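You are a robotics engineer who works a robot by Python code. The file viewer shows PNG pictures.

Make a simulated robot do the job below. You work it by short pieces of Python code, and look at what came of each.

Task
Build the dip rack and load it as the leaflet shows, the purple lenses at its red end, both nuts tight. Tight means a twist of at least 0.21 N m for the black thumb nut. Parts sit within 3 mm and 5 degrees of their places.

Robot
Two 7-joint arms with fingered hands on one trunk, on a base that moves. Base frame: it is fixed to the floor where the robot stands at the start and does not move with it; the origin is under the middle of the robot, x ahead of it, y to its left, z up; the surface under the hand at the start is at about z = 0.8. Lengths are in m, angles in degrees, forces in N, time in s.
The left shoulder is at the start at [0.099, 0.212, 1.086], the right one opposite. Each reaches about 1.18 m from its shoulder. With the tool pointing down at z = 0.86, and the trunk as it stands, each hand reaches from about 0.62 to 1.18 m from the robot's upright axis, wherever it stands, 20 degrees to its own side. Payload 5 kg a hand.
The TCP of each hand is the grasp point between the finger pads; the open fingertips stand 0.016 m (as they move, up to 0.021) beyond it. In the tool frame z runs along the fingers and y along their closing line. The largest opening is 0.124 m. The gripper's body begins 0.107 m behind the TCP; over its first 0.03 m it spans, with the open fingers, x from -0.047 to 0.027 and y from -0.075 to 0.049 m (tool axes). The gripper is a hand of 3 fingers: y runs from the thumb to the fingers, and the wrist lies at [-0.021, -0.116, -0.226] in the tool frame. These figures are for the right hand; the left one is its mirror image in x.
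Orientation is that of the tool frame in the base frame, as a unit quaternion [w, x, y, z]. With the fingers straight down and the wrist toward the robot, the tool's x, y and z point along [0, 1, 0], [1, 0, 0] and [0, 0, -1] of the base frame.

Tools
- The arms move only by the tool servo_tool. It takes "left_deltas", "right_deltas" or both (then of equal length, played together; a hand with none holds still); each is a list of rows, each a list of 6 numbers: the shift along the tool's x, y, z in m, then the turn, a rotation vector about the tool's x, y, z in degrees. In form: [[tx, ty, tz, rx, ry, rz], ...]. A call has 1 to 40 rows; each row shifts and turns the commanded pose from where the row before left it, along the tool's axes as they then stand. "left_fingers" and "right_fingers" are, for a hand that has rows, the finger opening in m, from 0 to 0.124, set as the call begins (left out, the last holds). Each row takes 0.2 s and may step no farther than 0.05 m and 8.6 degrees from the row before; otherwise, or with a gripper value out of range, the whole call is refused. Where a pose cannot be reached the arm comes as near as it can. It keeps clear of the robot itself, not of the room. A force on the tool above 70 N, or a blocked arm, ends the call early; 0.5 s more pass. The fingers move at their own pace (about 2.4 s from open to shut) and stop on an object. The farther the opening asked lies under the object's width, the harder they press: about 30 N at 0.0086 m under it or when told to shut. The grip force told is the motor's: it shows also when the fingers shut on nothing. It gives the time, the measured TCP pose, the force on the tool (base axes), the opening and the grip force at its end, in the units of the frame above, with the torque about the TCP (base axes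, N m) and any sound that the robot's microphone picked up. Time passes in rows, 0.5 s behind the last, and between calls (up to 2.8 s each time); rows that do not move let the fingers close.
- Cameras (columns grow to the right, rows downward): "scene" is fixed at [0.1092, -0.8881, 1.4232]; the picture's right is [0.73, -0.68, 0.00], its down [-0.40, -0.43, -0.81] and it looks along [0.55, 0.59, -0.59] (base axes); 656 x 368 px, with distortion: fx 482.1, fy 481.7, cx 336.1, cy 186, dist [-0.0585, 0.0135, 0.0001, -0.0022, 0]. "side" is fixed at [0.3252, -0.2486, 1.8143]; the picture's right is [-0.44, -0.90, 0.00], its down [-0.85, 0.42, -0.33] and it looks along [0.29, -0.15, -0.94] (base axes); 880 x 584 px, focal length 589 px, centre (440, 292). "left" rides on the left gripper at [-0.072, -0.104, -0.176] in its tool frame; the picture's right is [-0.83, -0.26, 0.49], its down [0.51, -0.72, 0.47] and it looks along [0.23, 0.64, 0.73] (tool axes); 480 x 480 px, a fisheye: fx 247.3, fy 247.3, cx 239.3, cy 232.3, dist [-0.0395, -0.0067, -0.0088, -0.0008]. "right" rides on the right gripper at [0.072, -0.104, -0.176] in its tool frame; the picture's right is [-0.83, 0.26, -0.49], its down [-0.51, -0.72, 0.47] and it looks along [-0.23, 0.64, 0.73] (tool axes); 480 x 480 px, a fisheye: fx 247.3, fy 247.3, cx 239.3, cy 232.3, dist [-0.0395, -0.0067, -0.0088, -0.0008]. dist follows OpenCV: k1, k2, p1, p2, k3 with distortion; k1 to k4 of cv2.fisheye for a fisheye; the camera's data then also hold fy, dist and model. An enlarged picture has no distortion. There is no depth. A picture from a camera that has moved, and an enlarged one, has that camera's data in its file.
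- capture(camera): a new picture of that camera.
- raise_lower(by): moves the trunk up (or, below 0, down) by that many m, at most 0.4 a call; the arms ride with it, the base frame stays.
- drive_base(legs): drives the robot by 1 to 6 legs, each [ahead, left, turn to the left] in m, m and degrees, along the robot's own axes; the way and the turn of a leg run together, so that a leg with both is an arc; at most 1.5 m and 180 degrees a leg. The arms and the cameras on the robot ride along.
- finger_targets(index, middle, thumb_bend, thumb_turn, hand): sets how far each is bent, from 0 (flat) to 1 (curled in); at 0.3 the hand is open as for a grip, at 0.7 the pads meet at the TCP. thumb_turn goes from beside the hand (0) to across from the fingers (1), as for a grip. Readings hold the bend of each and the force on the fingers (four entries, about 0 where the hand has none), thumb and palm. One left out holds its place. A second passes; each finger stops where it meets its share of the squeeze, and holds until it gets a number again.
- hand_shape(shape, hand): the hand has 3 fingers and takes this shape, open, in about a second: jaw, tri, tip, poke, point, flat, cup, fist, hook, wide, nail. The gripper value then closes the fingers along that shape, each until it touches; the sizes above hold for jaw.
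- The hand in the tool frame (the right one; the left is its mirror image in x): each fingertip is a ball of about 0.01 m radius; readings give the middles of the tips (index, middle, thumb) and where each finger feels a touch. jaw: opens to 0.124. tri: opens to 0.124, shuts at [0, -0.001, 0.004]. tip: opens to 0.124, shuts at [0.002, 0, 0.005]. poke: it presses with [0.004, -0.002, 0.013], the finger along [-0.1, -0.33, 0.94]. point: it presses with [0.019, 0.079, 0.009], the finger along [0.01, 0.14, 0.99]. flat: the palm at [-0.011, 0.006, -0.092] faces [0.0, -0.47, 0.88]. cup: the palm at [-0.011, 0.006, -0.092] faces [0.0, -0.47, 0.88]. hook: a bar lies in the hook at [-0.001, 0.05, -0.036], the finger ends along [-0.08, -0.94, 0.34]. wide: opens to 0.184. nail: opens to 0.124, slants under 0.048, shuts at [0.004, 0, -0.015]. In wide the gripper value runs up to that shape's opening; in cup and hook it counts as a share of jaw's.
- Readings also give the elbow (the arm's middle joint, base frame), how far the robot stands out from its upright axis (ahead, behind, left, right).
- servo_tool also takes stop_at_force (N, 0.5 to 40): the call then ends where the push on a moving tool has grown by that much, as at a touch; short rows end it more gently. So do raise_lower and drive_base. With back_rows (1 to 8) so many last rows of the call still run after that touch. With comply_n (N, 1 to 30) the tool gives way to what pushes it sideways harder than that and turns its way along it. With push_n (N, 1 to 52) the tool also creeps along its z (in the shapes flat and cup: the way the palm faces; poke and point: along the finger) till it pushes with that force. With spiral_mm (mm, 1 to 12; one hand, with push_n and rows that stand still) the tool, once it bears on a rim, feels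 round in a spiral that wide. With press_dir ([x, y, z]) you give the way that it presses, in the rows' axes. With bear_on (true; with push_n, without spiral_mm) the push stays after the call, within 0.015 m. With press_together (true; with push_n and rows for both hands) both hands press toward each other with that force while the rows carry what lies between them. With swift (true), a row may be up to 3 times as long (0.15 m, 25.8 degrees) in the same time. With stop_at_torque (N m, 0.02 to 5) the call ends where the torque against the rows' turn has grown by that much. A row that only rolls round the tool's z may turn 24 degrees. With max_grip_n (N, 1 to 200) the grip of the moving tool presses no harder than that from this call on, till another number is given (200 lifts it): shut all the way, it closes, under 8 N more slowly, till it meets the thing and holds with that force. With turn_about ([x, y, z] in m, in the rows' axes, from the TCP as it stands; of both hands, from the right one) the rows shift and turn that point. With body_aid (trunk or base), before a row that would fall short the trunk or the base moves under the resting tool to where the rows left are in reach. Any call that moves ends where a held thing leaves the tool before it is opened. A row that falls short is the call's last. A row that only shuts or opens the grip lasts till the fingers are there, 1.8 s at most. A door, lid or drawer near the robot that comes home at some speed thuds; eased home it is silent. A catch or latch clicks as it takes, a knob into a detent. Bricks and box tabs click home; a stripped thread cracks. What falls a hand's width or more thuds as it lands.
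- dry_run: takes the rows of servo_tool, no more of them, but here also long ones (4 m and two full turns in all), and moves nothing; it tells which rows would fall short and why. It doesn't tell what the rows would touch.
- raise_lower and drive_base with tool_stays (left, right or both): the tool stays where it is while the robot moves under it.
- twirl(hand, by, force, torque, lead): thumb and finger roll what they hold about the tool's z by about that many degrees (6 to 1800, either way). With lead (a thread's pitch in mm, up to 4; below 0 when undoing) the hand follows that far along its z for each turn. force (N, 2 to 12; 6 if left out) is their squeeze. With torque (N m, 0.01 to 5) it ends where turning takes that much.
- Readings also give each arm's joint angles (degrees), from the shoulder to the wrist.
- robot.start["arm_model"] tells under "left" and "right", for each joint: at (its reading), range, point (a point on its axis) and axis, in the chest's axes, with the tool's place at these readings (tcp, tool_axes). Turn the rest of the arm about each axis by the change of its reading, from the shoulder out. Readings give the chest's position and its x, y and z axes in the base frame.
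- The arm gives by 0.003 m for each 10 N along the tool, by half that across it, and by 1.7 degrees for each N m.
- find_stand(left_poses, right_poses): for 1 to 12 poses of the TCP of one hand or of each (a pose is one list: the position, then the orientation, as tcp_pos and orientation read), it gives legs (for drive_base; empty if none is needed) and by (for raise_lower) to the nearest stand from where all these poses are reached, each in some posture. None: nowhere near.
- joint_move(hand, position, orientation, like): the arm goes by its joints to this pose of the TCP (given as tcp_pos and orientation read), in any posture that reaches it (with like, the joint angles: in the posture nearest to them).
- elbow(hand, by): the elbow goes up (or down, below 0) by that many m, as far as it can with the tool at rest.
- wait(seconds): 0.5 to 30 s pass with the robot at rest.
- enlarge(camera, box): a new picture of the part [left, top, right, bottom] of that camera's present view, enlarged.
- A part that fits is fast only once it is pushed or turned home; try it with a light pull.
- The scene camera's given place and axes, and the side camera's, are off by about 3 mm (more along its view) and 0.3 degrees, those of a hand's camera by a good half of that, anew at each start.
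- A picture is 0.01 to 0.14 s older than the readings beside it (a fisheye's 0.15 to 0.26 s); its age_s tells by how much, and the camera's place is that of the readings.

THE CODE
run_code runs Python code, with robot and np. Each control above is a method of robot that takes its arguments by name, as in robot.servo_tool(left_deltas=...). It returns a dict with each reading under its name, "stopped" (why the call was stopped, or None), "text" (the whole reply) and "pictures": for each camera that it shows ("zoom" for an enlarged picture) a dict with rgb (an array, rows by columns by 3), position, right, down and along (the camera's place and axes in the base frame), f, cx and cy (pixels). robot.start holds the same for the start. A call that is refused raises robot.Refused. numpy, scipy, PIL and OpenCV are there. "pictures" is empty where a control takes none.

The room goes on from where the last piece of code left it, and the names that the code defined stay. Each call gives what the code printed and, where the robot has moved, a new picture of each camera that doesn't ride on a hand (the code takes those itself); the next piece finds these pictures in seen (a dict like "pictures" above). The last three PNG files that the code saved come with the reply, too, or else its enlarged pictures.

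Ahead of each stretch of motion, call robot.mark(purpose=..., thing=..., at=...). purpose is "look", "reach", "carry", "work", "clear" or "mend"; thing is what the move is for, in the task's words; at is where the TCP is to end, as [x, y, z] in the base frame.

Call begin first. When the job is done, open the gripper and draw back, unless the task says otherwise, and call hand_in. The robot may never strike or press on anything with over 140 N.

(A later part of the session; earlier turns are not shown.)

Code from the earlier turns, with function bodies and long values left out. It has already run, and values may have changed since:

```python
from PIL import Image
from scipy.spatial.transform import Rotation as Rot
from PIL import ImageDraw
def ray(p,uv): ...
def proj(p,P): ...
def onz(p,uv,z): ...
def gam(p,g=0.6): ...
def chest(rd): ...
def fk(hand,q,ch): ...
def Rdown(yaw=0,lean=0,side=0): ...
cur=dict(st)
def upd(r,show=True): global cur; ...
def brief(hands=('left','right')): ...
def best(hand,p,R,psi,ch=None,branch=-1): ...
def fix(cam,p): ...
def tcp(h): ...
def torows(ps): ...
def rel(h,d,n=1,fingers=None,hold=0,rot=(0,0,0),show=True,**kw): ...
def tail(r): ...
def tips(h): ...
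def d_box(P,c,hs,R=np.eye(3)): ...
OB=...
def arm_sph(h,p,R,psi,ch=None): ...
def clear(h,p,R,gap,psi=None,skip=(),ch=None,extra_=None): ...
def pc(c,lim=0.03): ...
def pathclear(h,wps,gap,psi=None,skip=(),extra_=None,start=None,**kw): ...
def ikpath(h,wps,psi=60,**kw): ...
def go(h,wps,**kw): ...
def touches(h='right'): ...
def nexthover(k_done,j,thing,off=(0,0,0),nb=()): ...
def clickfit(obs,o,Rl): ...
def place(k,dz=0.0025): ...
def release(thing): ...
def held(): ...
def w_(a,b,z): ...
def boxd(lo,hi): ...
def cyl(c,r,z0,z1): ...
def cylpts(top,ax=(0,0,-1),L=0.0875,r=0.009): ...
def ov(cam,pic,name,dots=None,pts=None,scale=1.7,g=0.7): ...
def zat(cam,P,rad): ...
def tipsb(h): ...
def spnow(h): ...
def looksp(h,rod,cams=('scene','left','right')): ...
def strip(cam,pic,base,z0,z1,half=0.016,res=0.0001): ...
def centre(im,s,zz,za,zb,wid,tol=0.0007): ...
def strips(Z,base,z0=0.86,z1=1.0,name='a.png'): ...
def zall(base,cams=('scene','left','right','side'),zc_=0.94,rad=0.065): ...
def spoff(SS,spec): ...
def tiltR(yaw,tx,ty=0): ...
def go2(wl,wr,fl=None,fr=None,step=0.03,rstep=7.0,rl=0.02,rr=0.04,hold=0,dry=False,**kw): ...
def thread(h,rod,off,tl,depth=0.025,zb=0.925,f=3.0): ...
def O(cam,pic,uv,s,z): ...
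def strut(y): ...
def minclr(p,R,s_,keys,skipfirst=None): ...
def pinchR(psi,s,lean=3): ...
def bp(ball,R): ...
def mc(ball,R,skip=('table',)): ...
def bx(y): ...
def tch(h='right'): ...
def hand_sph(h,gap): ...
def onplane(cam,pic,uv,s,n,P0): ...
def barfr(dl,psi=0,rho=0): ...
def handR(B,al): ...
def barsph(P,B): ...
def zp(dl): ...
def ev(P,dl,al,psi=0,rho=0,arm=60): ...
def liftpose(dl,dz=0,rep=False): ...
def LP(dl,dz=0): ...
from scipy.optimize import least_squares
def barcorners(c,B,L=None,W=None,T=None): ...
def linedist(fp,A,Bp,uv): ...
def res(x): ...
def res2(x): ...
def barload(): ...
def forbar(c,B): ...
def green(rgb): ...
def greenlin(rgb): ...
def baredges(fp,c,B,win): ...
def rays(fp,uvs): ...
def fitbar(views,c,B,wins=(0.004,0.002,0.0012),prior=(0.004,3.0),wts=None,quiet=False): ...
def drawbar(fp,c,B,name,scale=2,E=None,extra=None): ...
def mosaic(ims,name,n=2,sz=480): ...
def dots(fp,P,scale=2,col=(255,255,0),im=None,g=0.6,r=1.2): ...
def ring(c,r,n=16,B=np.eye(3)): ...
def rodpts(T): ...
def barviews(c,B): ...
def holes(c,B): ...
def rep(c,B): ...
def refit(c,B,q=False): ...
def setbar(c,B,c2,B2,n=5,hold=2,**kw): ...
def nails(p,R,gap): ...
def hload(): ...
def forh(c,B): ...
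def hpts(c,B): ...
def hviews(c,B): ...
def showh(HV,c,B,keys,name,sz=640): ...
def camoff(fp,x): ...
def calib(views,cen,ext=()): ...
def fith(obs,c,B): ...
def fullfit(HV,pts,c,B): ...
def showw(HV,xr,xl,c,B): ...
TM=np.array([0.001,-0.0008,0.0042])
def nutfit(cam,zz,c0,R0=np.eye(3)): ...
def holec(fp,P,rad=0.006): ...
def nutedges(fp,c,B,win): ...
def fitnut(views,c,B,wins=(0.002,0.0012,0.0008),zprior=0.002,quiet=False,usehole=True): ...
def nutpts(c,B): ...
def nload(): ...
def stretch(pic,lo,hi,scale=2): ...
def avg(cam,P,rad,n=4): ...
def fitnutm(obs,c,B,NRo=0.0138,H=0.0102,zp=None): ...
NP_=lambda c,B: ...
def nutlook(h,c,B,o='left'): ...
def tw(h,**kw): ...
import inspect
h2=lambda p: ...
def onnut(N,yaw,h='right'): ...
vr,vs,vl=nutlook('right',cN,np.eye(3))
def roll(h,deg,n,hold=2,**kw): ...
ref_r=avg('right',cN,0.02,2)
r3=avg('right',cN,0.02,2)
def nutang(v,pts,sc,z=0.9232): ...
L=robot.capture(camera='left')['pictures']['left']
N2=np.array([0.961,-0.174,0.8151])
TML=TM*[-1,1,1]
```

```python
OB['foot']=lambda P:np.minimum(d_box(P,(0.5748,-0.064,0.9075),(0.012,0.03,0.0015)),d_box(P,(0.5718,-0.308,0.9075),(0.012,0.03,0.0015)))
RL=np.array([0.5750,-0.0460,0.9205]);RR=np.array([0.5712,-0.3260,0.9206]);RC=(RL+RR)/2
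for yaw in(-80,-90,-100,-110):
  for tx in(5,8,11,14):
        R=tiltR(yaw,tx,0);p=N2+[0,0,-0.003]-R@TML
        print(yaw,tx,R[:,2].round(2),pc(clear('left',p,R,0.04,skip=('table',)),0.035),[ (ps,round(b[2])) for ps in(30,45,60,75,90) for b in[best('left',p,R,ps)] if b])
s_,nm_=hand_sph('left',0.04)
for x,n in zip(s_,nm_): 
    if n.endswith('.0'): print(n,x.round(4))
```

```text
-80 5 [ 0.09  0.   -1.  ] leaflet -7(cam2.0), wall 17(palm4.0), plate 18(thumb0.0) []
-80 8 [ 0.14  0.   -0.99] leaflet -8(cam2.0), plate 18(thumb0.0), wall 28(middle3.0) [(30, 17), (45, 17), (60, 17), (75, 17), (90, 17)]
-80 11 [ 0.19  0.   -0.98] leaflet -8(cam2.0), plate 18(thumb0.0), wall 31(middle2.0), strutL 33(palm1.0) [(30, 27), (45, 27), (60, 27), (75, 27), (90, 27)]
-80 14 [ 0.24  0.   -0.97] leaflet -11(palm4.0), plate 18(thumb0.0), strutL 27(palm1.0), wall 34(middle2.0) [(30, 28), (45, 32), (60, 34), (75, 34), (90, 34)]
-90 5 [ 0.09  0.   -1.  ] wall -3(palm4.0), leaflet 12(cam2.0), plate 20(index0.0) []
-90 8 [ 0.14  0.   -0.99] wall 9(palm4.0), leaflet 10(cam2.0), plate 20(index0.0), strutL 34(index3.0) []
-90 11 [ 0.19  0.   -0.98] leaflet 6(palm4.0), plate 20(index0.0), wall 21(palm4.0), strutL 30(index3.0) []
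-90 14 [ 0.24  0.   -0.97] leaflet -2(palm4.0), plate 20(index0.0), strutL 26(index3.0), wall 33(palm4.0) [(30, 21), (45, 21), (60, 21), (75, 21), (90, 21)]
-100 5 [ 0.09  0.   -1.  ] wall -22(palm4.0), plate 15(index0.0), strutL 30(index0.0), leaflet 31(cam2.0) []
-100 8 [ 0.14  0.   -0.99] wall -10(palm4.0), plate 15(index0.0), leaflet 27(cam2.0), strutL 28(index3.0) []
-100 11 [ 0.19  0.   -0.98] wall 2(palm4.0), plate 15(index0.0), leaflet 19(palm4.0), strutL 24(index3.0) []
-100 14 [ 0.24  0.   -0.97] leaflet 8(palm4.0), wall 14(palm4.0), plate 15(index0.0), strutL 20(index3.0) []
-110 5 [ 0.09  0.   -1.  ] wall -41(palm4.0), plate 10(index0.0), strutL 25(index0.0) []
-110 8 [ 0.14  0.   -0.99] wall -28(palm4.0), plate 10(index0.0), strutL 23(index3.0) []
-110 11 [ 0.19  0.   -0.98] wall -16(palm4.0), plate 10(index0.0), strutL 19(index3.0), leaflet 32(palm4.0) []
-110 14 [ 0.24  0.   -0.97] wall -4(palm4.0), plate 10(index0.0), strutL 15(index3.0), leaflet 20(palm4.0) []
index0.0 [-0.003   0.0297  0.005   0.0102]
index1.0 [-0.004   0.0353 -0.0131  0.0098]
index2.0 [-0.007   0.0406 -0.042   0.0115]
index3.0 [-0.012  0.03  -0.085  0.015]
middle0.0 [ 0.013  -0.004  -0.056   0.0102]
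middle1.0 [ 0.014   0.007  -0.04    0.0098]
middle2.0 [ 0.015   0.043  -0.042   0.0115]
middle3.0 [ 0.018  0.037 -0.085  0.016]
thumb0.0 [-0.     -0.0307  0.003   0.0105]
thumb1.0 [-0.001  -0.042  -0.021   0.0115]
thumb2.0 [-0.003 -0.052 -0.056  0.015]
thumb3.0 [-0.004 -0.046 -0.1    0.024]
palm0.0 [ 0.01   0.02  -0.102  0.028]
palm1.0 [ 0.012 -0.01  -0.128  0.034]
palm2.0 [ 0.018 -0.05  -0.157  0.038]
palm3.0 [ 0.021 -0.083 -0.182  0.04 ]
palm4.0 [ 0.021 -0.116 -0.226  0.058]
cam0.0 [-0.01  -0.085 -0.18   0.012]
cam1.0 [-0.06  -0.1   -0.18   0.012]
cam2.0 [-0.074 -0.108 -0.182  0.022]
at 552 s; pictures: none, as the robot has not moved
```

```python
def R2(yaw,side,lean): return Rdown(yaw,0)@Rot.from_euler('y',side,degrees=True).as_matrix()@Rot.from_euler('x',-lean,degrees=True).as_matrix()
print(R2(-90,10,0)[:,2],R2(-90,0,5)[:,2])
res=[]
for yaw in range(-115,-69,5):
  for side in (8,11,14,17,20,24,28):
    for lean in(2.5,5,7):
        for sg in(1,-1):
            R=R2(yaw,sg*side,lean)
            if R[0,2]>0: break
        p=N2+[0,0,-0.002]-R@TML
        c=clear('left',p,R,0.04,skip=('table','plate'));b=best('left',p,R,60)
        res.append((min(v[0] for v in c.values()),yaw,sg*side,lean,round(b[2]) if b else None,pc(c,0.03)))
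for ln_ in(2.5,5,7):
    for x in sorted([x for x in res if x[3]==ln_],key=lambda x:-x[0])[:7]: print(x[1:])
```

```text
[ 0.1736  0.     -0.9848] [ 0.     -0.0872 -0.9962]
(-95, 14, 2.5, None, 'leaflet 16(palm4.0), wall 21(palm4.0), strutL 21(index3.0)')
(-90, 11, 2.5, None, 'leaflet 14(palm4.0), wall 20(palm4.0), strutL 29(index3.0)')
(-100, 17, 2.5, None, 'strutL 13(index3.0), leaflet 19(palm4.0), wall 21(palm4.0)')
(-95, 17, 2.5, 20, 'leaflet 10(palm4.0), strutL 17(index3.0)')
(-100, 14, 2.5, None, 'wall 10(palm4.0), strutL 18(index3.0), leaflet 25(palm4.0)')
(-105, 17, 2.5, None, 'wall 10(palm4.0), strutL 11(index3.0), leaflet 27(palm4.0)')
(-95, 11, 2.5, None, 'wall 9(palm4.0), leaflet 23(palm4.0), strutL 26(index3.0)')
(-90, 11, 5, None, 'wall 19(palm4.0), leaflet 23(palm4.0), strutL 27(index3.0)')
(-95, 14, 5, None, 'wall 19(palm4.0), strutL 20(index3.0), leaflet 26(palm4.0)')
(-90, 14, 5, 17, 'leaflet 17(palm4.0), strutL 23(index3.0)')
(-95, 17, 5, 15, 'strutL 15(index3.0), leaflet 20(palm4.0)')
(-85, 8, 5, None, 'leaflet 15(cam2.0), wall 19(palm4.0)')
(-85, 11, 5, 17, 'leaflet 13(cam2.0), strutL 30(index3.0)')
(-100, 17, 5, None, 'strutL 13(index3.0), wall 18(palm4.0), leaflet 29(palm4.0)')
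(-90, 14, 7, 13, 'strutL 22(index3.0), leaflet 25(palm4.0), wall 30(palm4.0)')
(-85, 8, 7, None, 'wall 19(palm4.0), leaflet 21(cam2.0)')
(-85, 11, 7, 16, 'leaflet 19(cam2.0), strutL 29(index3.0)')
(-90, 11, 7, None, 'wall 18(palm4.0), strutL 26(index3.0)')
(-90, 17, 7, 25, 'strutL 17(index3.0), leaflet 19(palm4.0)')
(-95, 14, 7, None, 'wall 17(palm4.0), strutL 19(index3.0)')
(-85, 14, 7, 26, 'leaflet 16(palm4.0), strutL 24(index3.0)')
at 552 s; pictures: none, as the robot has not moved
```

```python
RN=R2(-90,15,5.5)
PN=N2+[0,0,-0.002]-RN@TML
print(PN.round(4),RN[:,2].round(3))
for ps in(30,60,90): print(ps,pc(clear('left',PN,RN,0.04,psi=ps,skip=('table',)),0.06))
A1=(np.array([0.945,-0.01,0.875]),RN);A2=(PN+[0,0.075,0.04],RN);A3=(PN+[0,0,0.03],RN)
pathclear('left',[A1,A2,A3,(PN,RN)],0.04,psi=60,skip=('table',))
print(ikpath('left',[A1,A2,A3,(PN,RN)]))
go('left',[A1,A2,A3,(PN,RN)],dry=True)
pr,Rr=tcp('right')
WR=[(pr+[0,0,0.045],Rr),(np.array([0.60,-0.41,1.02]),Rdown(40))]
pathclear('right',WR,0.05,psi=75,skip=('foot','rods','spR'))
go('right',WR,dry=True)
```

```text
[ 0.9609 -0.1744  0.8175] [ 0.258 -0.096 -0.961]
30 leaflet 17(palm4.0), plate 21(index0.0), strutL 21(index3.0), wall 34(palm4.0)
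60 leaflet 17(palm4.0), plate 21(index0.0), strutL 21(index3.0), wall 34(palm4.0)
90 leaflet 17(palm4.0), plate 21(index0.0), strutL 21(index3.0), wall 34(palm4.0)
leaflet 12(palm4.0@39), plate 21(index0.0@42), strutL 21(index3.0@42), wall 34(palm4.0@35)
20.47011144394844
16 every row is in reach
left fingertips at the last pose, as now bent (base frame): [[0.961, -0.198, 0.814], [0.959, -0.163, 0.874], [0.963, -0.149, 0.812]]
bar 18(index0.0@0), handle 40(index0.0@0)
9 every row is in reach
right fingertips at the last pose, as now bent (base frame): [[0.612, -0.396, 1.015], [0.605, -0.421, 1.09], [0.585, -0.425, 1.016]]
at 552 s; pictures: scene, side
```

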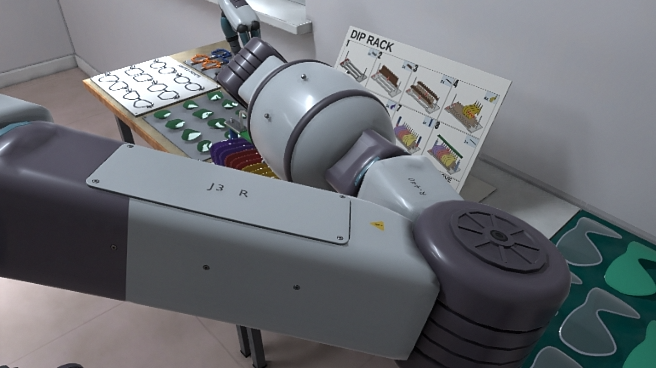

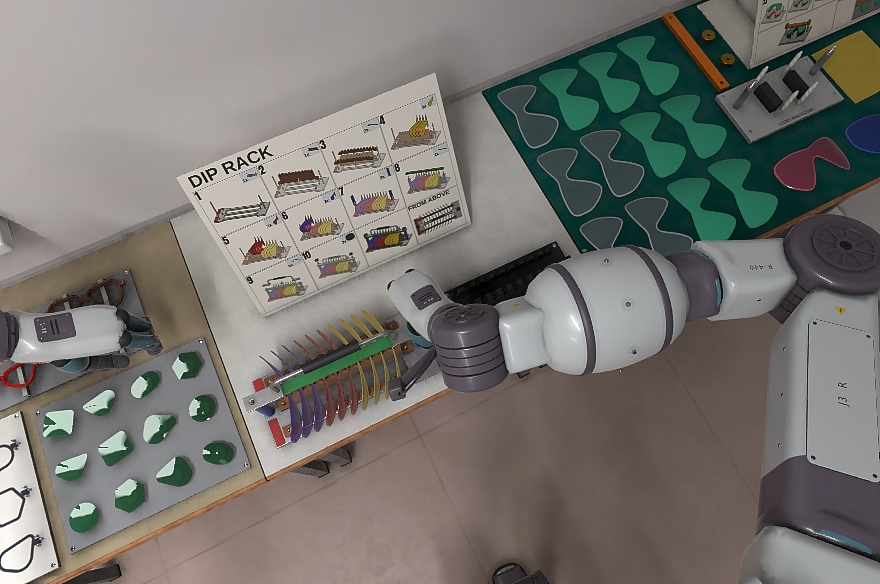

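```python
robot.mark(purpose='clear',thing='black thumb nut',at=[0.60,-0.41,1.02])
r=rel('right',[0,0,0],n=1,fingers=0.05,hold=3)
tips('right')
assert max(cur['right_finger forces'])<0.6 and cur['right_finger_gap']>0.04
robot.mark(purpose='reach',thing='second black thumb nut',at=[float(x) for x in PN.round(4)])
B0=(np.array([0.85,0.055,0.93]),R2(-91,10,5.3));B1=(np.array([0.955,-0.045,0.865]),RN)
pathclear('left',[B0,B1],0.04,psi=60,round_=0.05)
r=go2([B0,B1],WR,fl=0.04,rl=0.05,rr=0.02,hold=2)
L=robot.capture(camera='left')['pictures']['left'];Image.fromarray(gam(L,0.7)).resize((960,960),Image.LANCZOS).save('a.png')
z2=avg('left',N2,0.05,3);dots(fix('left',z2),NP_(N2,np.eye(3)),im=stretch(z2,5,170),col=(255,0,0),r=2).save('b.png')
```

```text
t 553.6 stopped: None | base [-0.0308, -0.218, 0.3] chest [0.0206, -0.2161, 1.2601] 26.2
right [0.5725, -0.3268, 0.9238] [0.0, 0.708, 0.706, 0.001] F [-1.2, -0.4, 0.1] M [0.02, 0.01, 0.01] gap 0.0516 grip 0.1 tip
    q [95.5, 51.2, -82.4, 132.6, 38.1, -86.0, 81.0] elbow [0.3487, -0.7772, 1.1364]
   >> ['left_mean force: [-0.07, -0.02, 0.06]', 'right_mean force: [-0.13, -0.02, 0.02]']
right tips tool [[0.0003, 0.0338, 0.0046], [-0.0132, -0.0048, -0.0562], [0.0001, -0.036, 0.0033]] 
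   base [[0.6063, -0.3266, 0.9192], [0.5676, -0.3401, 0.98], [0.5365, -0.3266, 0.9204]] forces [0.0, 0.0, 0.0, 0.0, 0.0, 0.1]

t 556.8 stopped: None | base [-0.0309, -0.2179, 0.3] chest [0.0205, -0.2152, 1.262] 26.1
left [0.9554, -0.0452, 0.8653] [0.048, 0.991, -0.006, 0.128] F [0.0, 0.2, 0.3] M [0.0, 0.0, -0.02] gap 0.0405 grip 0.0 tip
    q [102.4, 20.6, -80.4, 30.9, 123.2, -66.2, -98.8] elbow [0.4871, 0.1319, 1.1489]
right [0.599, -0.4095, 1.0194] [0.002, 0.423, 0.906, -0.003] F [0.9, 0.5, -0.2] M [0.0, -0.02, 0.02] gap 0.0516 grip 0.0 tip
    q [103.6, 66.5, -76.5, 124.9, 74.5, -59.6, 20.7] elbow [0.2612, -0.8517, 1.2117]
   >> ['left_mean force: [0.38, -0.06, 0.0]', 'right_mean force: [-0.16, -0.29, -0.05]']
at 557 s; pictures: scene, side, a.png, b.png
```

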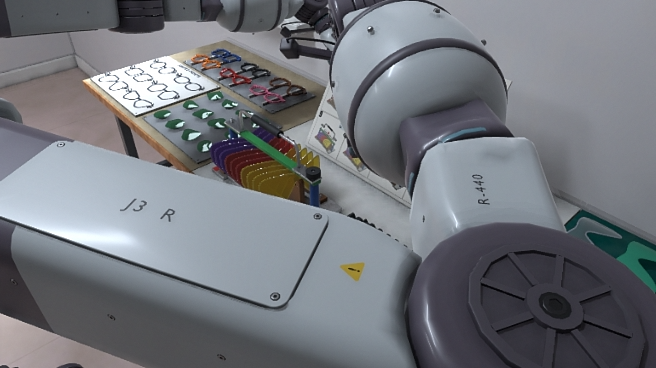

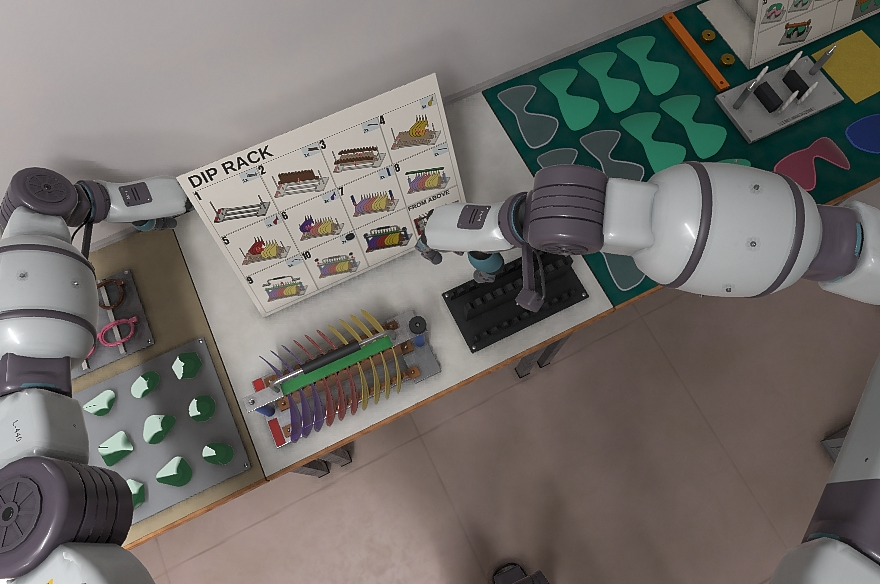

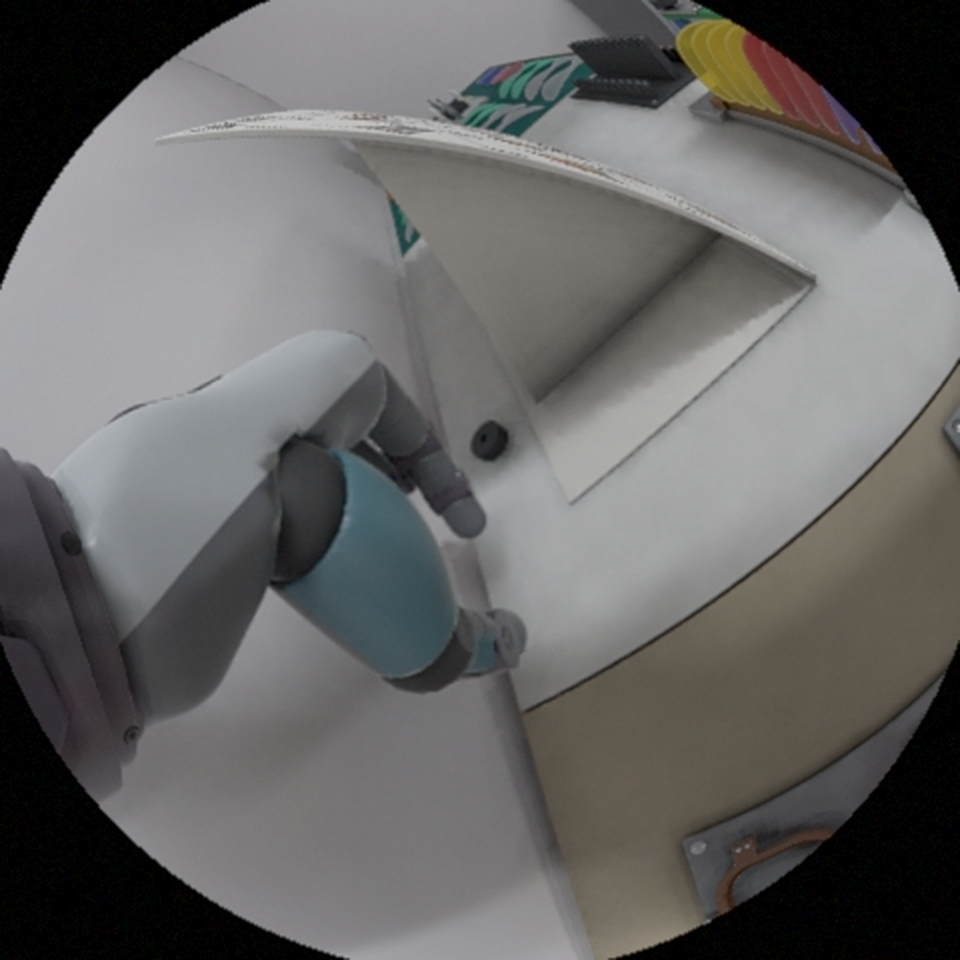

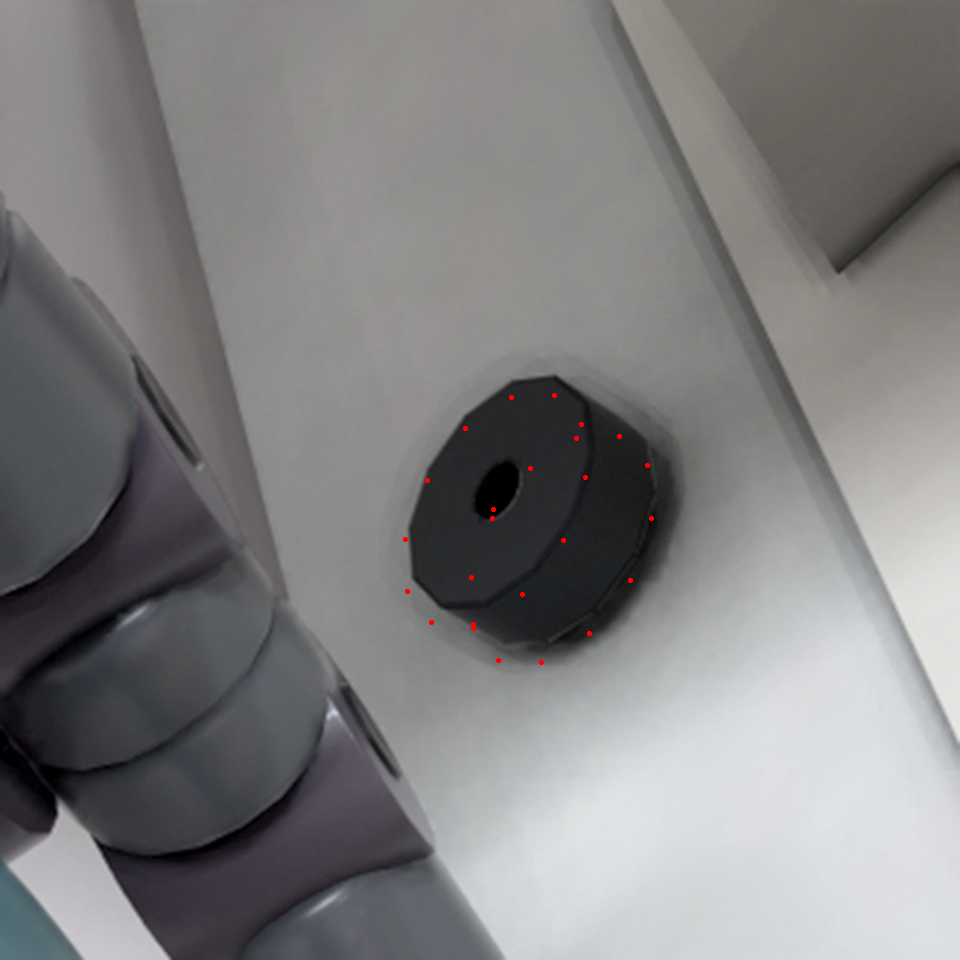

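```python
v2=fix('left',z2);Lf=fix('left',L)
print('nut',onz(v2,h2((497,490)),0.8151).round(4))
print('strut foot',onz(v2,h2((838,272)),0.8025).round(4),onz(Lf,h2((722,234)),0.8025).round(4))
print('plate corners',onz(Lf,h2((571,502)),0.8025).round(4),onz(Lf,h2((814,283)),0.8025).round(4))
print('table edge',onz(v2,h2((137,10)),0.8005).round(4),onz(v2,h2((285,590)),0.8005).round(4))
o,d_=ray(Lf,h2((156,142)));print('top corner at y=-0.095',(o+d_*(-0.095-o[1])/d_[1]).round(4))
o,d_=ray(Lf,h2((357,150)));print('strut up',(o+d_*(-0.18-o[1])/d_[1]).round(4))
zz=avg('side',[0.90,0.03,1.0],0.16,2);im=stretch(zz,0,230,1.5)
p_,R_=tcp('left');s_,nm_=hand_sph('left',0.04);fs=fix('side',zz);dr=ImageDraw.Draw(im)
for x,n in zip(s_,nm_):
    if n.endswith('.0') and n[:3] in('pal','cam','ind'):
        Pw=p_+R_@x[:3];uv=proj(fs,Pw)[0]*1.5;rr=x[3]/np.linalg.norm(Pw-fs['position'])*fs['f']*1.5
        dr.ellipse([uv[0]-rr,uv[1]-rr,uv[0]+rr,uv[1]+rr],outline=(255,255,0))
im.save('a.png')
zc=avg('scene',RR,0.03,3);stretch(zc,0,160,2).save('b.png')
```

```text
nut [ 0.9597 -0.1759  0.8151]
strut foot [ 0.919  -0.1787  0.8025] [ 0.7459 -0.1781  0.8025]
plate corners [ 0.9275 -0.0962  0.8025] [ 0.74   -0.0953  0.8025]
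table edge [ 1.0018 -0.3445  0.8005] [ 1.0025 -0.21    0.8005]
top corner at y=-0.095 [ 0.8863 -0.095   1.0648]
strut up [ 0.8619 -0.18    0.9948]
at 557 s; pictures: a.png, b.png
```

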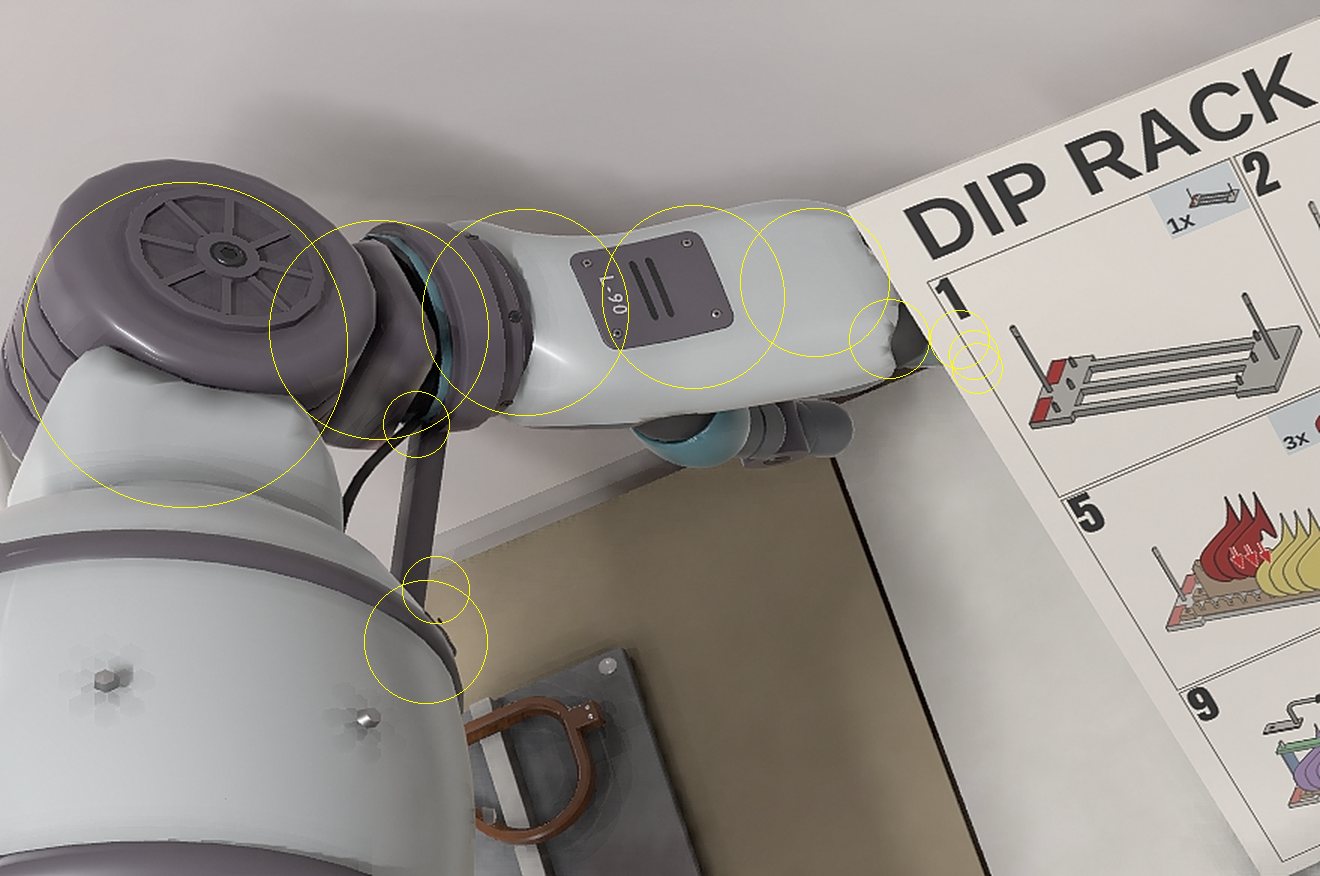

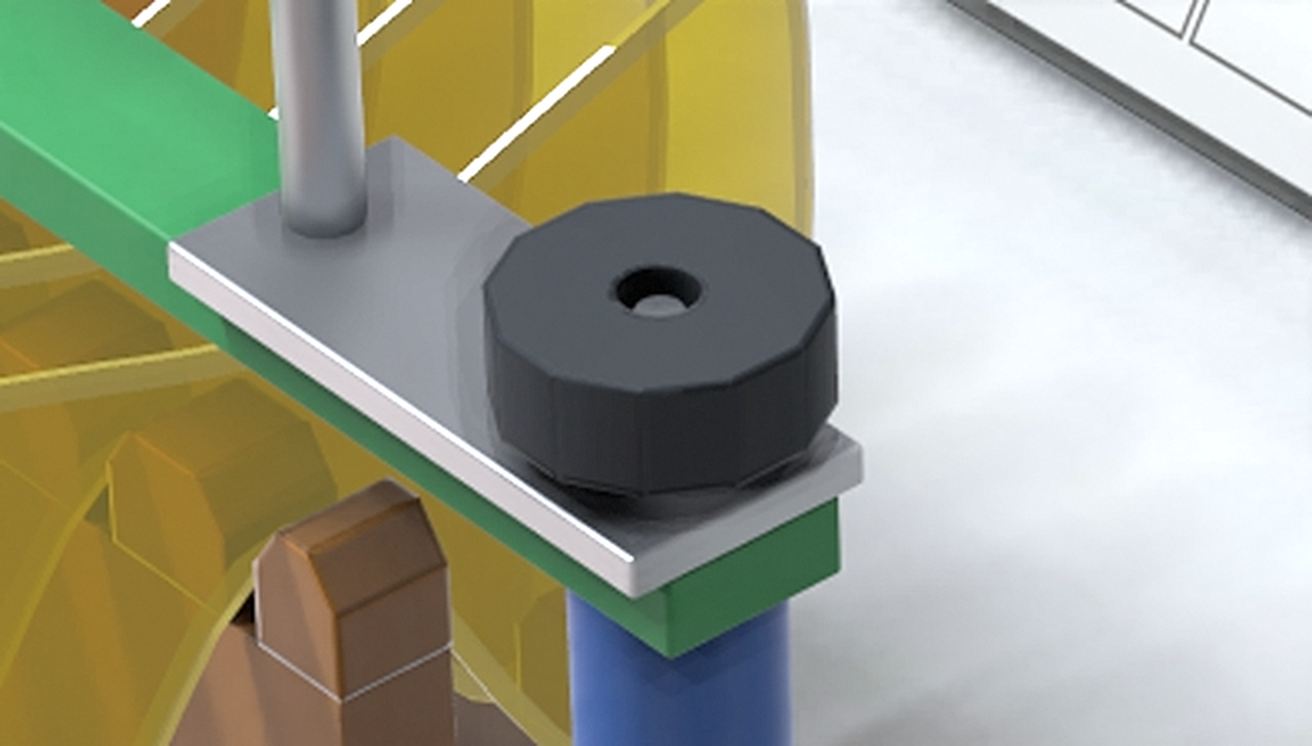

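```python
def drum(h,q,ch=None,r=0.052,hl=0.048):
    _,_,pts,ax=fk(h,np.array(q),ch or chest(cur));W=pts[5];a=np.array(ax[5]);e1=np.cross(a,[1,0,0]);e1/=np.linalg.norm(e1);e2=np.cross(a,e1)
    return np.array([W+a*t+r*(np.cos(f)*e1+np.sin(f)*e2) for t in np.linspace(-hl,hl,7) for f in np.linspace(0,2*np.pi,36,endpoint=False)]),W,a
D,W,a6=drum('left',cur['left_joint angles']);print(W.round(3),a6.round(2))
zz=avg('side',[0.88,0.09,1.05],0.12,2);fs=fix('side',zz)
dots(fs,np.vstack([D[:36],D[-36:]]),im=stretch(zz,0,230,1.5),scale=1.5,r=2).save('a.png')
N2=np.array([0.9600,-0.1755,0.8151])
for yaw,side,lean in((-90,15,5.5),(-90,14,7),(-92,15,7),(-94,16,7),(-92,15,9)):
    R=R2(yaw,side,lean);p=N2+[0,0,-0.002]-R@TML
    for dz in(0,0.02):
        out=[]
        for ps in(45,70,95):
            b=best('left',p+[0,0,dz],R,ps)
            if b is None: out.append(None);continue
            D,W,a6=drum('left',b[1]);out.append((round(1000*OB['leaflet'](D).min()),round(1000*OB['wall'](D).min()),round(b[2])))
        print(yaw,side,lean,dz,out,pc(clear('left',p+[0,0,dz],R,0.04,skip=('table','plate')),0.035))
for ps in(45,60,75,90): print(ps,best('left',*tcp('left'),ps)[1].round(0))
```

```text
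[0.922 0.093 1.078] [-0.02 -0.73  0.69]
-90 15 5.5 0 [(6, 37, 21), (5, 38, 21), (4, 41, 21)] leaflet 15(palm4.0), strutL 21(index3.0)
-90 15 5.5 0.02 [(2, 35, 25), (2, 36, 25), (0, 38, 25)] leaflet 10(palm4.0), strutL 26(index3.0)
-90 14 7 0 [(11, 36, 14), (11, 35, 14), (11, 33, 14)] strutL 21(index3.0), leaflet 23(palm4.0), wall 31(palm4.0)
-90 14 7 0.02 [(6, 33, 21), (6, 33, 21), (5, 36, 21)] leaflet 17(palm4.0), strutL 27(index3.0), wall 31(palm4.0)
-92 15 7 0 [(13, 33, 11), (13, 32, 11), (13, 31, 11)] strutL 19(index3.0), leaflet 25(palm4.0), wall 29(palm4.0)
-92 15 7 0.02 [(8, 32, 19), (7, 33, 19), (7, 34, 19)] leaflet 19(palm4.0), strutL 24(index3.0), wall 29(palm4.0)
-94 16 7 0 [None, None, None] strutL 16(index3.0), leaflet 27(palm4.0), wall 28(palm4.0)
-94 16 7 0.02 [(9, 32, 17), (9, 32, 17), (9, 32, 17)] leaflet 21(palm4.0), strutL 22(index3.0), wall 28(palm4.0)
-92 15 9 0 [None, None, None] strutL 18(index3.0), wall 28(palm4.0), leaflet 33(palm4.0)
-92 15 9 0.02 [(15, 33, 16), (15, 33, 16), (15, 30, 16)] strutL 23(index3.0), leaflet 27(palm4.0), wall 28(palm4.0)
45 [ 94.  16. -42.  31.  87. -76. -96.]
60 [ 97.  18. -57.  31. 101. -72. -96.]
75 [101.  20. -73.  31. 116. -68. -98.]
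90 [ 105.   21.  -89.   31.  131.  -65. -100.]
at 557 s; pictures: a.png
```

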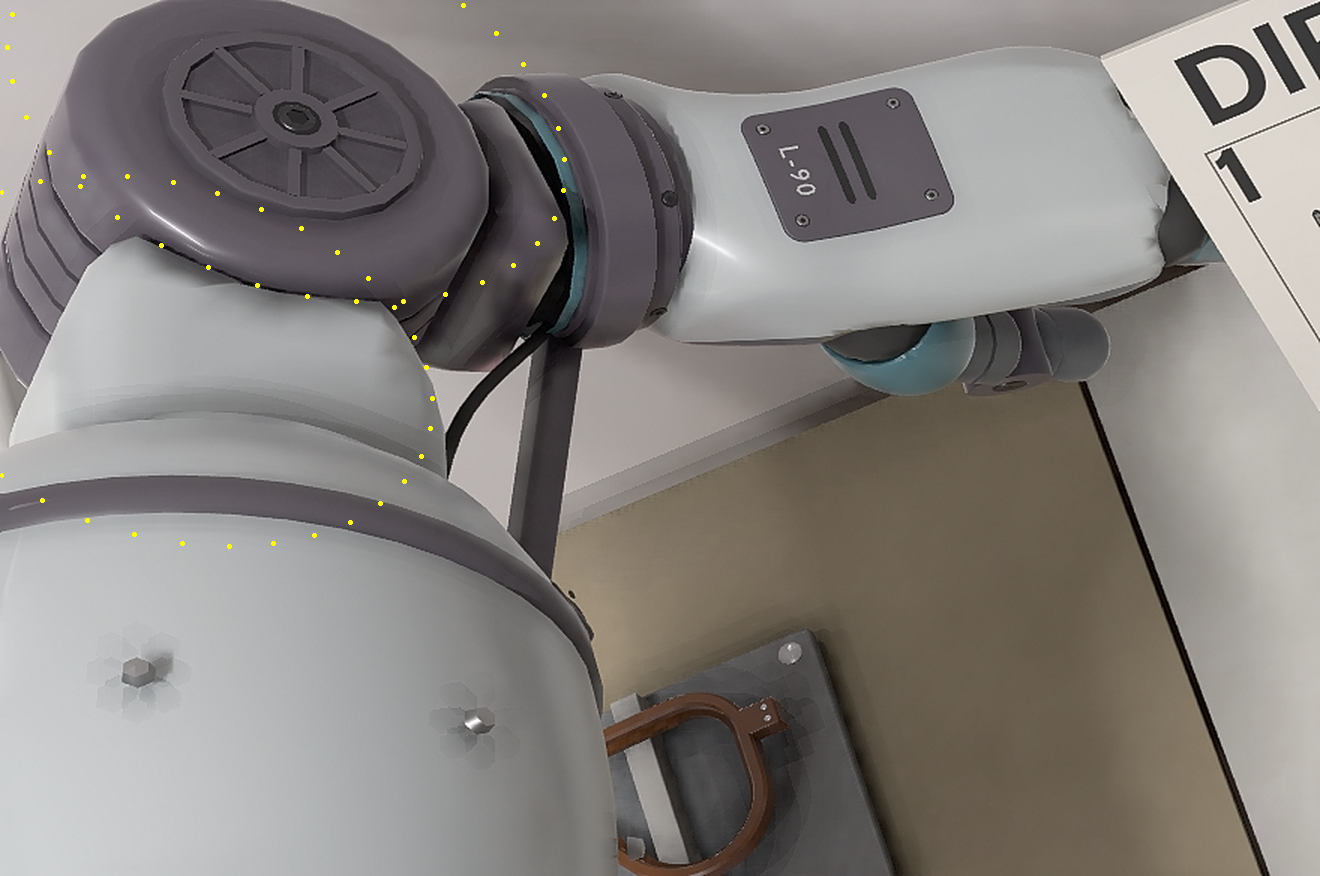

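```python
RN=R2(-90,15,6.5);PN=N2+[0,0,-0.002]-RN@TML
H2=PN+[0,0,0.018]
wps=[(H2+[0,0.06,0.004],RN),(H2,RN)]
pathclear('left',wps,0.04,psi=80,skip=('table',))
for ps in(60,90):
    print([round(1000*OB['leaflet'](drum('left',best('left',p,RN,ps)[1],r=0.043,hl=0.045)[0]).min()) for p in(H2,PN)])
t=go('left',wps+[(PN,RN)],dry=True)
assert 'every row' in t
r=go('left',wps,step=0.02,hold=2)
tips('left')
z2=avg('left',N2,0.035,3);v2=fix('left',z2)
dots(v2,NP_(N2,np.eye(3)),im=stretch(z2,5,150),col=(255,0,0),r=2).save('a.png')
zz=avg('side',[0.89,-0.07,1.05],0.09,2);stretch(zz,0,230,1.5).save('b.png')
```

```text
leaflet 14(palm4.0@13), strutL 23(index3.0@11), plate 31(thumb0.0@13), wall 35(palm4.0@10)
[11, 16]
[11, 15]
6 every row is in reach
left fingertips at the last pose, as now bent (base frame): [[0.96, -0.205, 0.816], [0.957, -0.164, 0.875], [0.962, -0.145, 0.811]]
t 559.2 stopped: None | base [-0.0308, -0.2179, 0.3] chest [0.0206, -0.2155, 1.2624] 26.1
left [0.9597, -0.1737, 0.8347] [0.053, 0.989, -0.006, 0.135] F [-0.6, -0.5, 0.0] M [0.0, 0.0, 0.01] gap 0.0405 grip 0.1 tip
    q [100.7, 11.4, -80.7, 28.2, 121.3, -59.7, -95.5] elbow [0.4978, 0.0562, 1.1347]
   >> ['left_mean force: [0.06, -0.24, 0.34]', 'right_mean force: [0.12, -0.01, 0.22]']
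left tips tool [[-0.0011, 0.0303, 0.0054], [0.0121, -0.0045, -0.0561], [0.0003, -0.0298, 0.0028]] 
   base [[0.9593, -0.2044, 0.8324], [0.9565, -0.1632, 0.8912], [0.9615, -0.1444, 0.829]] forces [0.0, 0.0, 0.0, 0.0, 0.0, 0.0]
at 559 s; pictures: scene, side, a.png, b.png
```

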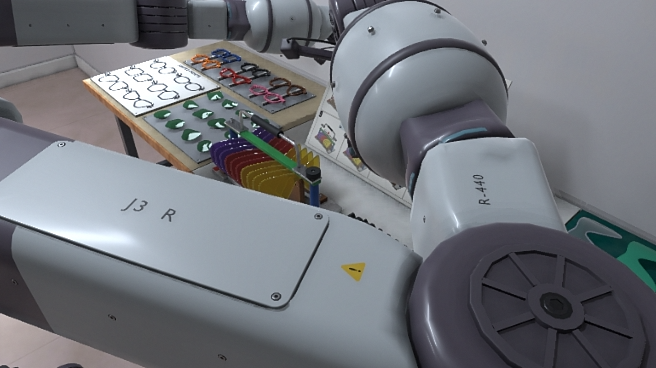

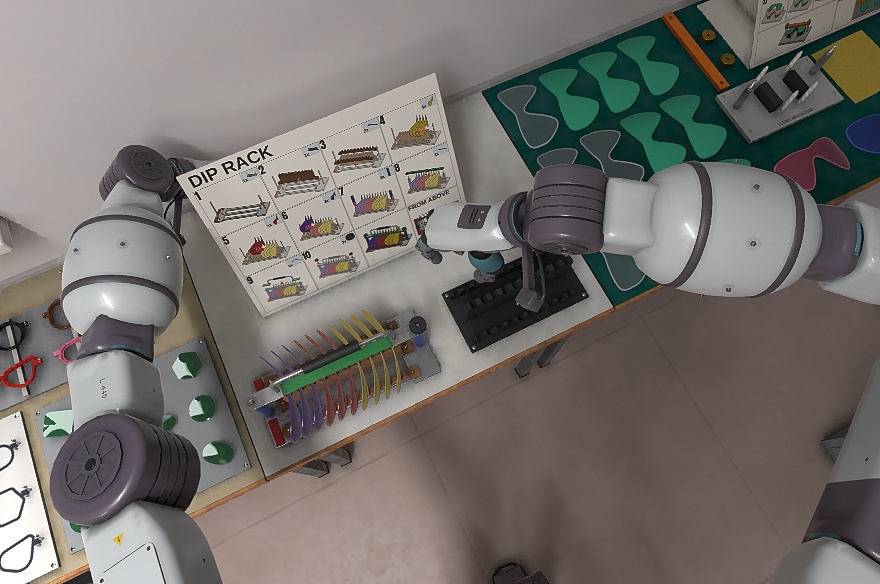

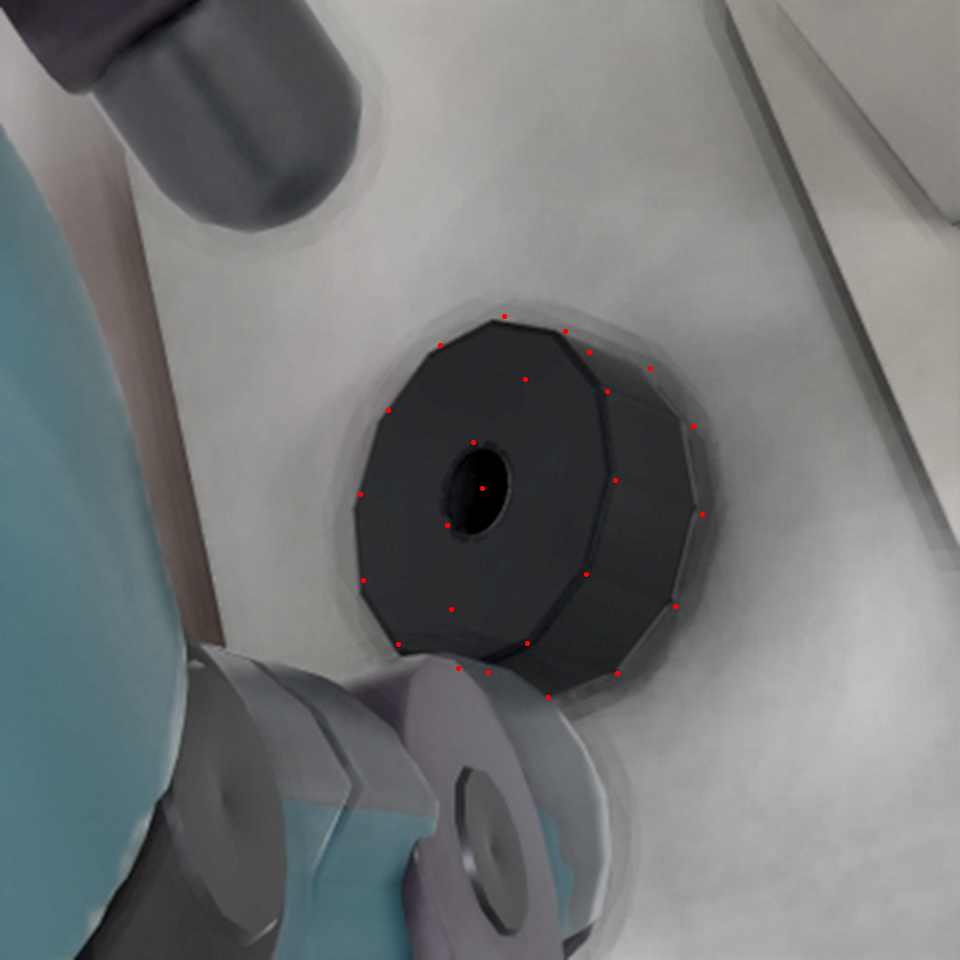

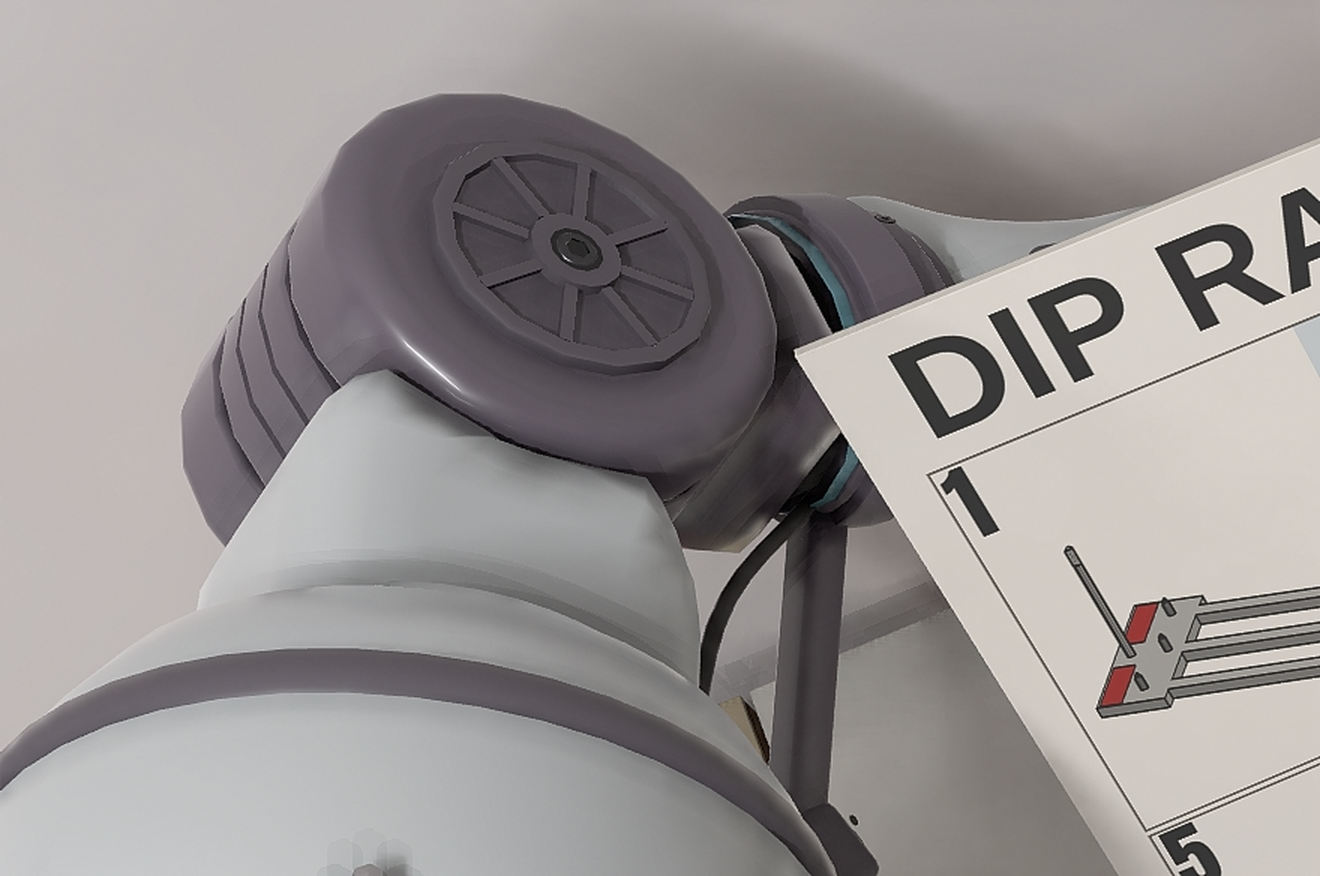

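```python
print(onz(v2,h2((477,492)),0.8151).round(4))
r=robot.servo_tool(left_deltas=torows([(np.array([0,-0.0007*min(k,2)/2,-z]),RN) for k,z in enumerate([0,0.005,0.010,0.013,0.0145,0.016,0.0175,0.019,0.0205])]),stop_at_force=2.5);upd(r,False);brief(['left']);tail(r);tips('left')
```

```text
[ 0.9606 -0.1755  0.8151]
t 560.9 stopped: stopped in row 6 (left hand): the force on the tool changed by as much as was asked; the commanded pose now lies on the row's line, as far along as the tool got | base [-0.0308, -0.218, 0.3] chest [0.0203, -0.2166, 1.2624] 26.0
left [0.9614, -0.1764, 0.8206] [0.052, 0.989, -0.006, 0.135] F [0.0, 0.3, 1.5] M [0.03, -0.02, -0.01] gap 0.0399 grip 0.0 tip
    q [99.9, 9.6, -79.6, 24.6, 121.1, -60.3, -97.8] elbow [0.4997, 0.0438, 1.1286]
   >> ["stopped in row 6 (left hand): the force on the tool changed by as much as was asked; the commanded pose now lies on the row's line, as far along as the tool got", 'left_touch: [-, -, [-0.0045, -0.0352, 0.0156]]']
left tips tool [[-0.0011, 0.0303, 0.0054], [0.0121, -0.0045, -0.0561], [0.0, -0.0314, 0.0039]] 
   base [[0.961, -0.2071, 0.8182], [0.9582, -0.166, 0.8771], [0.9633, -0.1456, 0.8137]] forces [0.1, 0.0, 0.0, 0.1, 1.3, 0.0]
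at 561 s; pictures: scene, side
```

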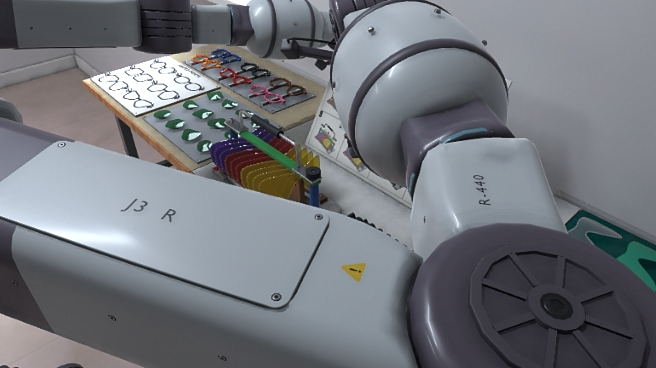

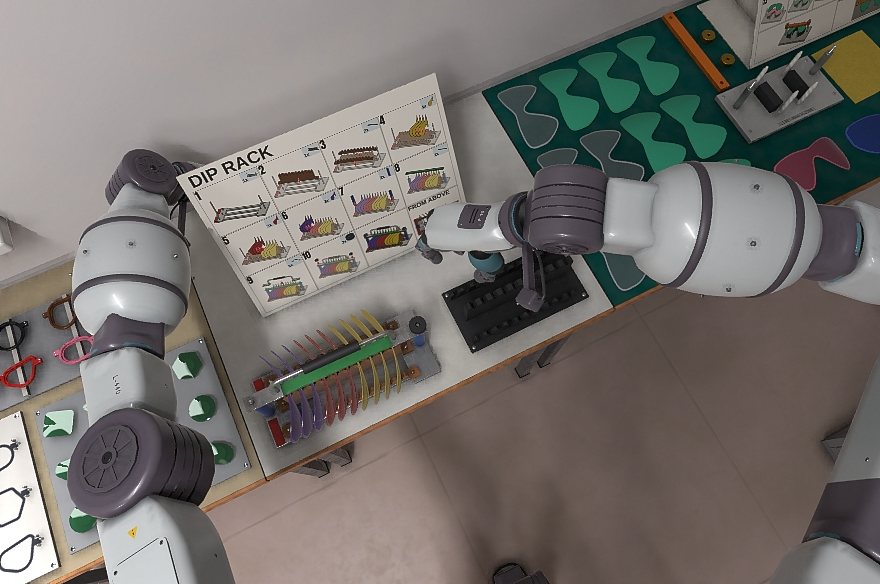

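```python
p0,R0=tcp('left');th=p0+R0@np.array([-0.0045,-0.0352,0.0156])
for yaw,side,lean in((-90,15,6.5),(-90,15,4.5),(-92,15,4.5),(-92,14,4),(-93,14.5,3.5),(-94,15,3)):
    R=R2(yaw,side,lean);p=N2+[0.0005,0,0]-R@TML;p[2]=th[2]-(R@np.array([-0.0045,-0.0340,0.0150]))[2]
    b=best('left',p,R,80)
    if b is None: print(yaw,side,lean,None);continue
    D=drum('left',b[1],r=0.043,hl=0.045)[0]
    print(yaw,side,lean,p.round(4),'balls z',[(p+R@x)[2].round(4) for x in([-0.001,0.022,0.005],[0,-0.024,0.003])],'drum',round(1000*OB['leaflet'](D).min()),'ik',round(b[2]),pc(clear('left',p,R,0.04,skip=('table','plate')),0.035))
```

```text
-90 15 6.5 [ 0.9604 -0.1758  0.8202] balls z [np.float64(0.8175), np.float64(0.8147)] drum 15 ik 20 leaflet 19(palm4.0), strutL 21(index3.0), wall 34(palm4.0)
-90 15 4.5 [ 0.9604 -0.176   0.8191] balls z [np.float64(0.8157), np.float64(0.8144)] drum 8 ik 22 leaflet 11(palm4.0), strutL 22(index3.0)
-92 15 4.5 [ 0.9603 -0.176   0.8191] balls z [np.float64(0.8157), np.float64(0.8144)] drum 11 ik 16 leaflet 14(palm4.0), strutL 21(index3.0), wall 31(palm4.0)
-92 14 4 None
-93 14.5 3.5 None
-94 15 3 [ 0.9603 -0.1761  0.8182] balls z [np.float64(0.8143), np.float64(0.8141)] drum 9 ik 9 leaflet 12(palm4.0), strutL 20(index3.0), wall 27(palm4.0)
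at 561 s; pictures: none, as the robot has not moved
```

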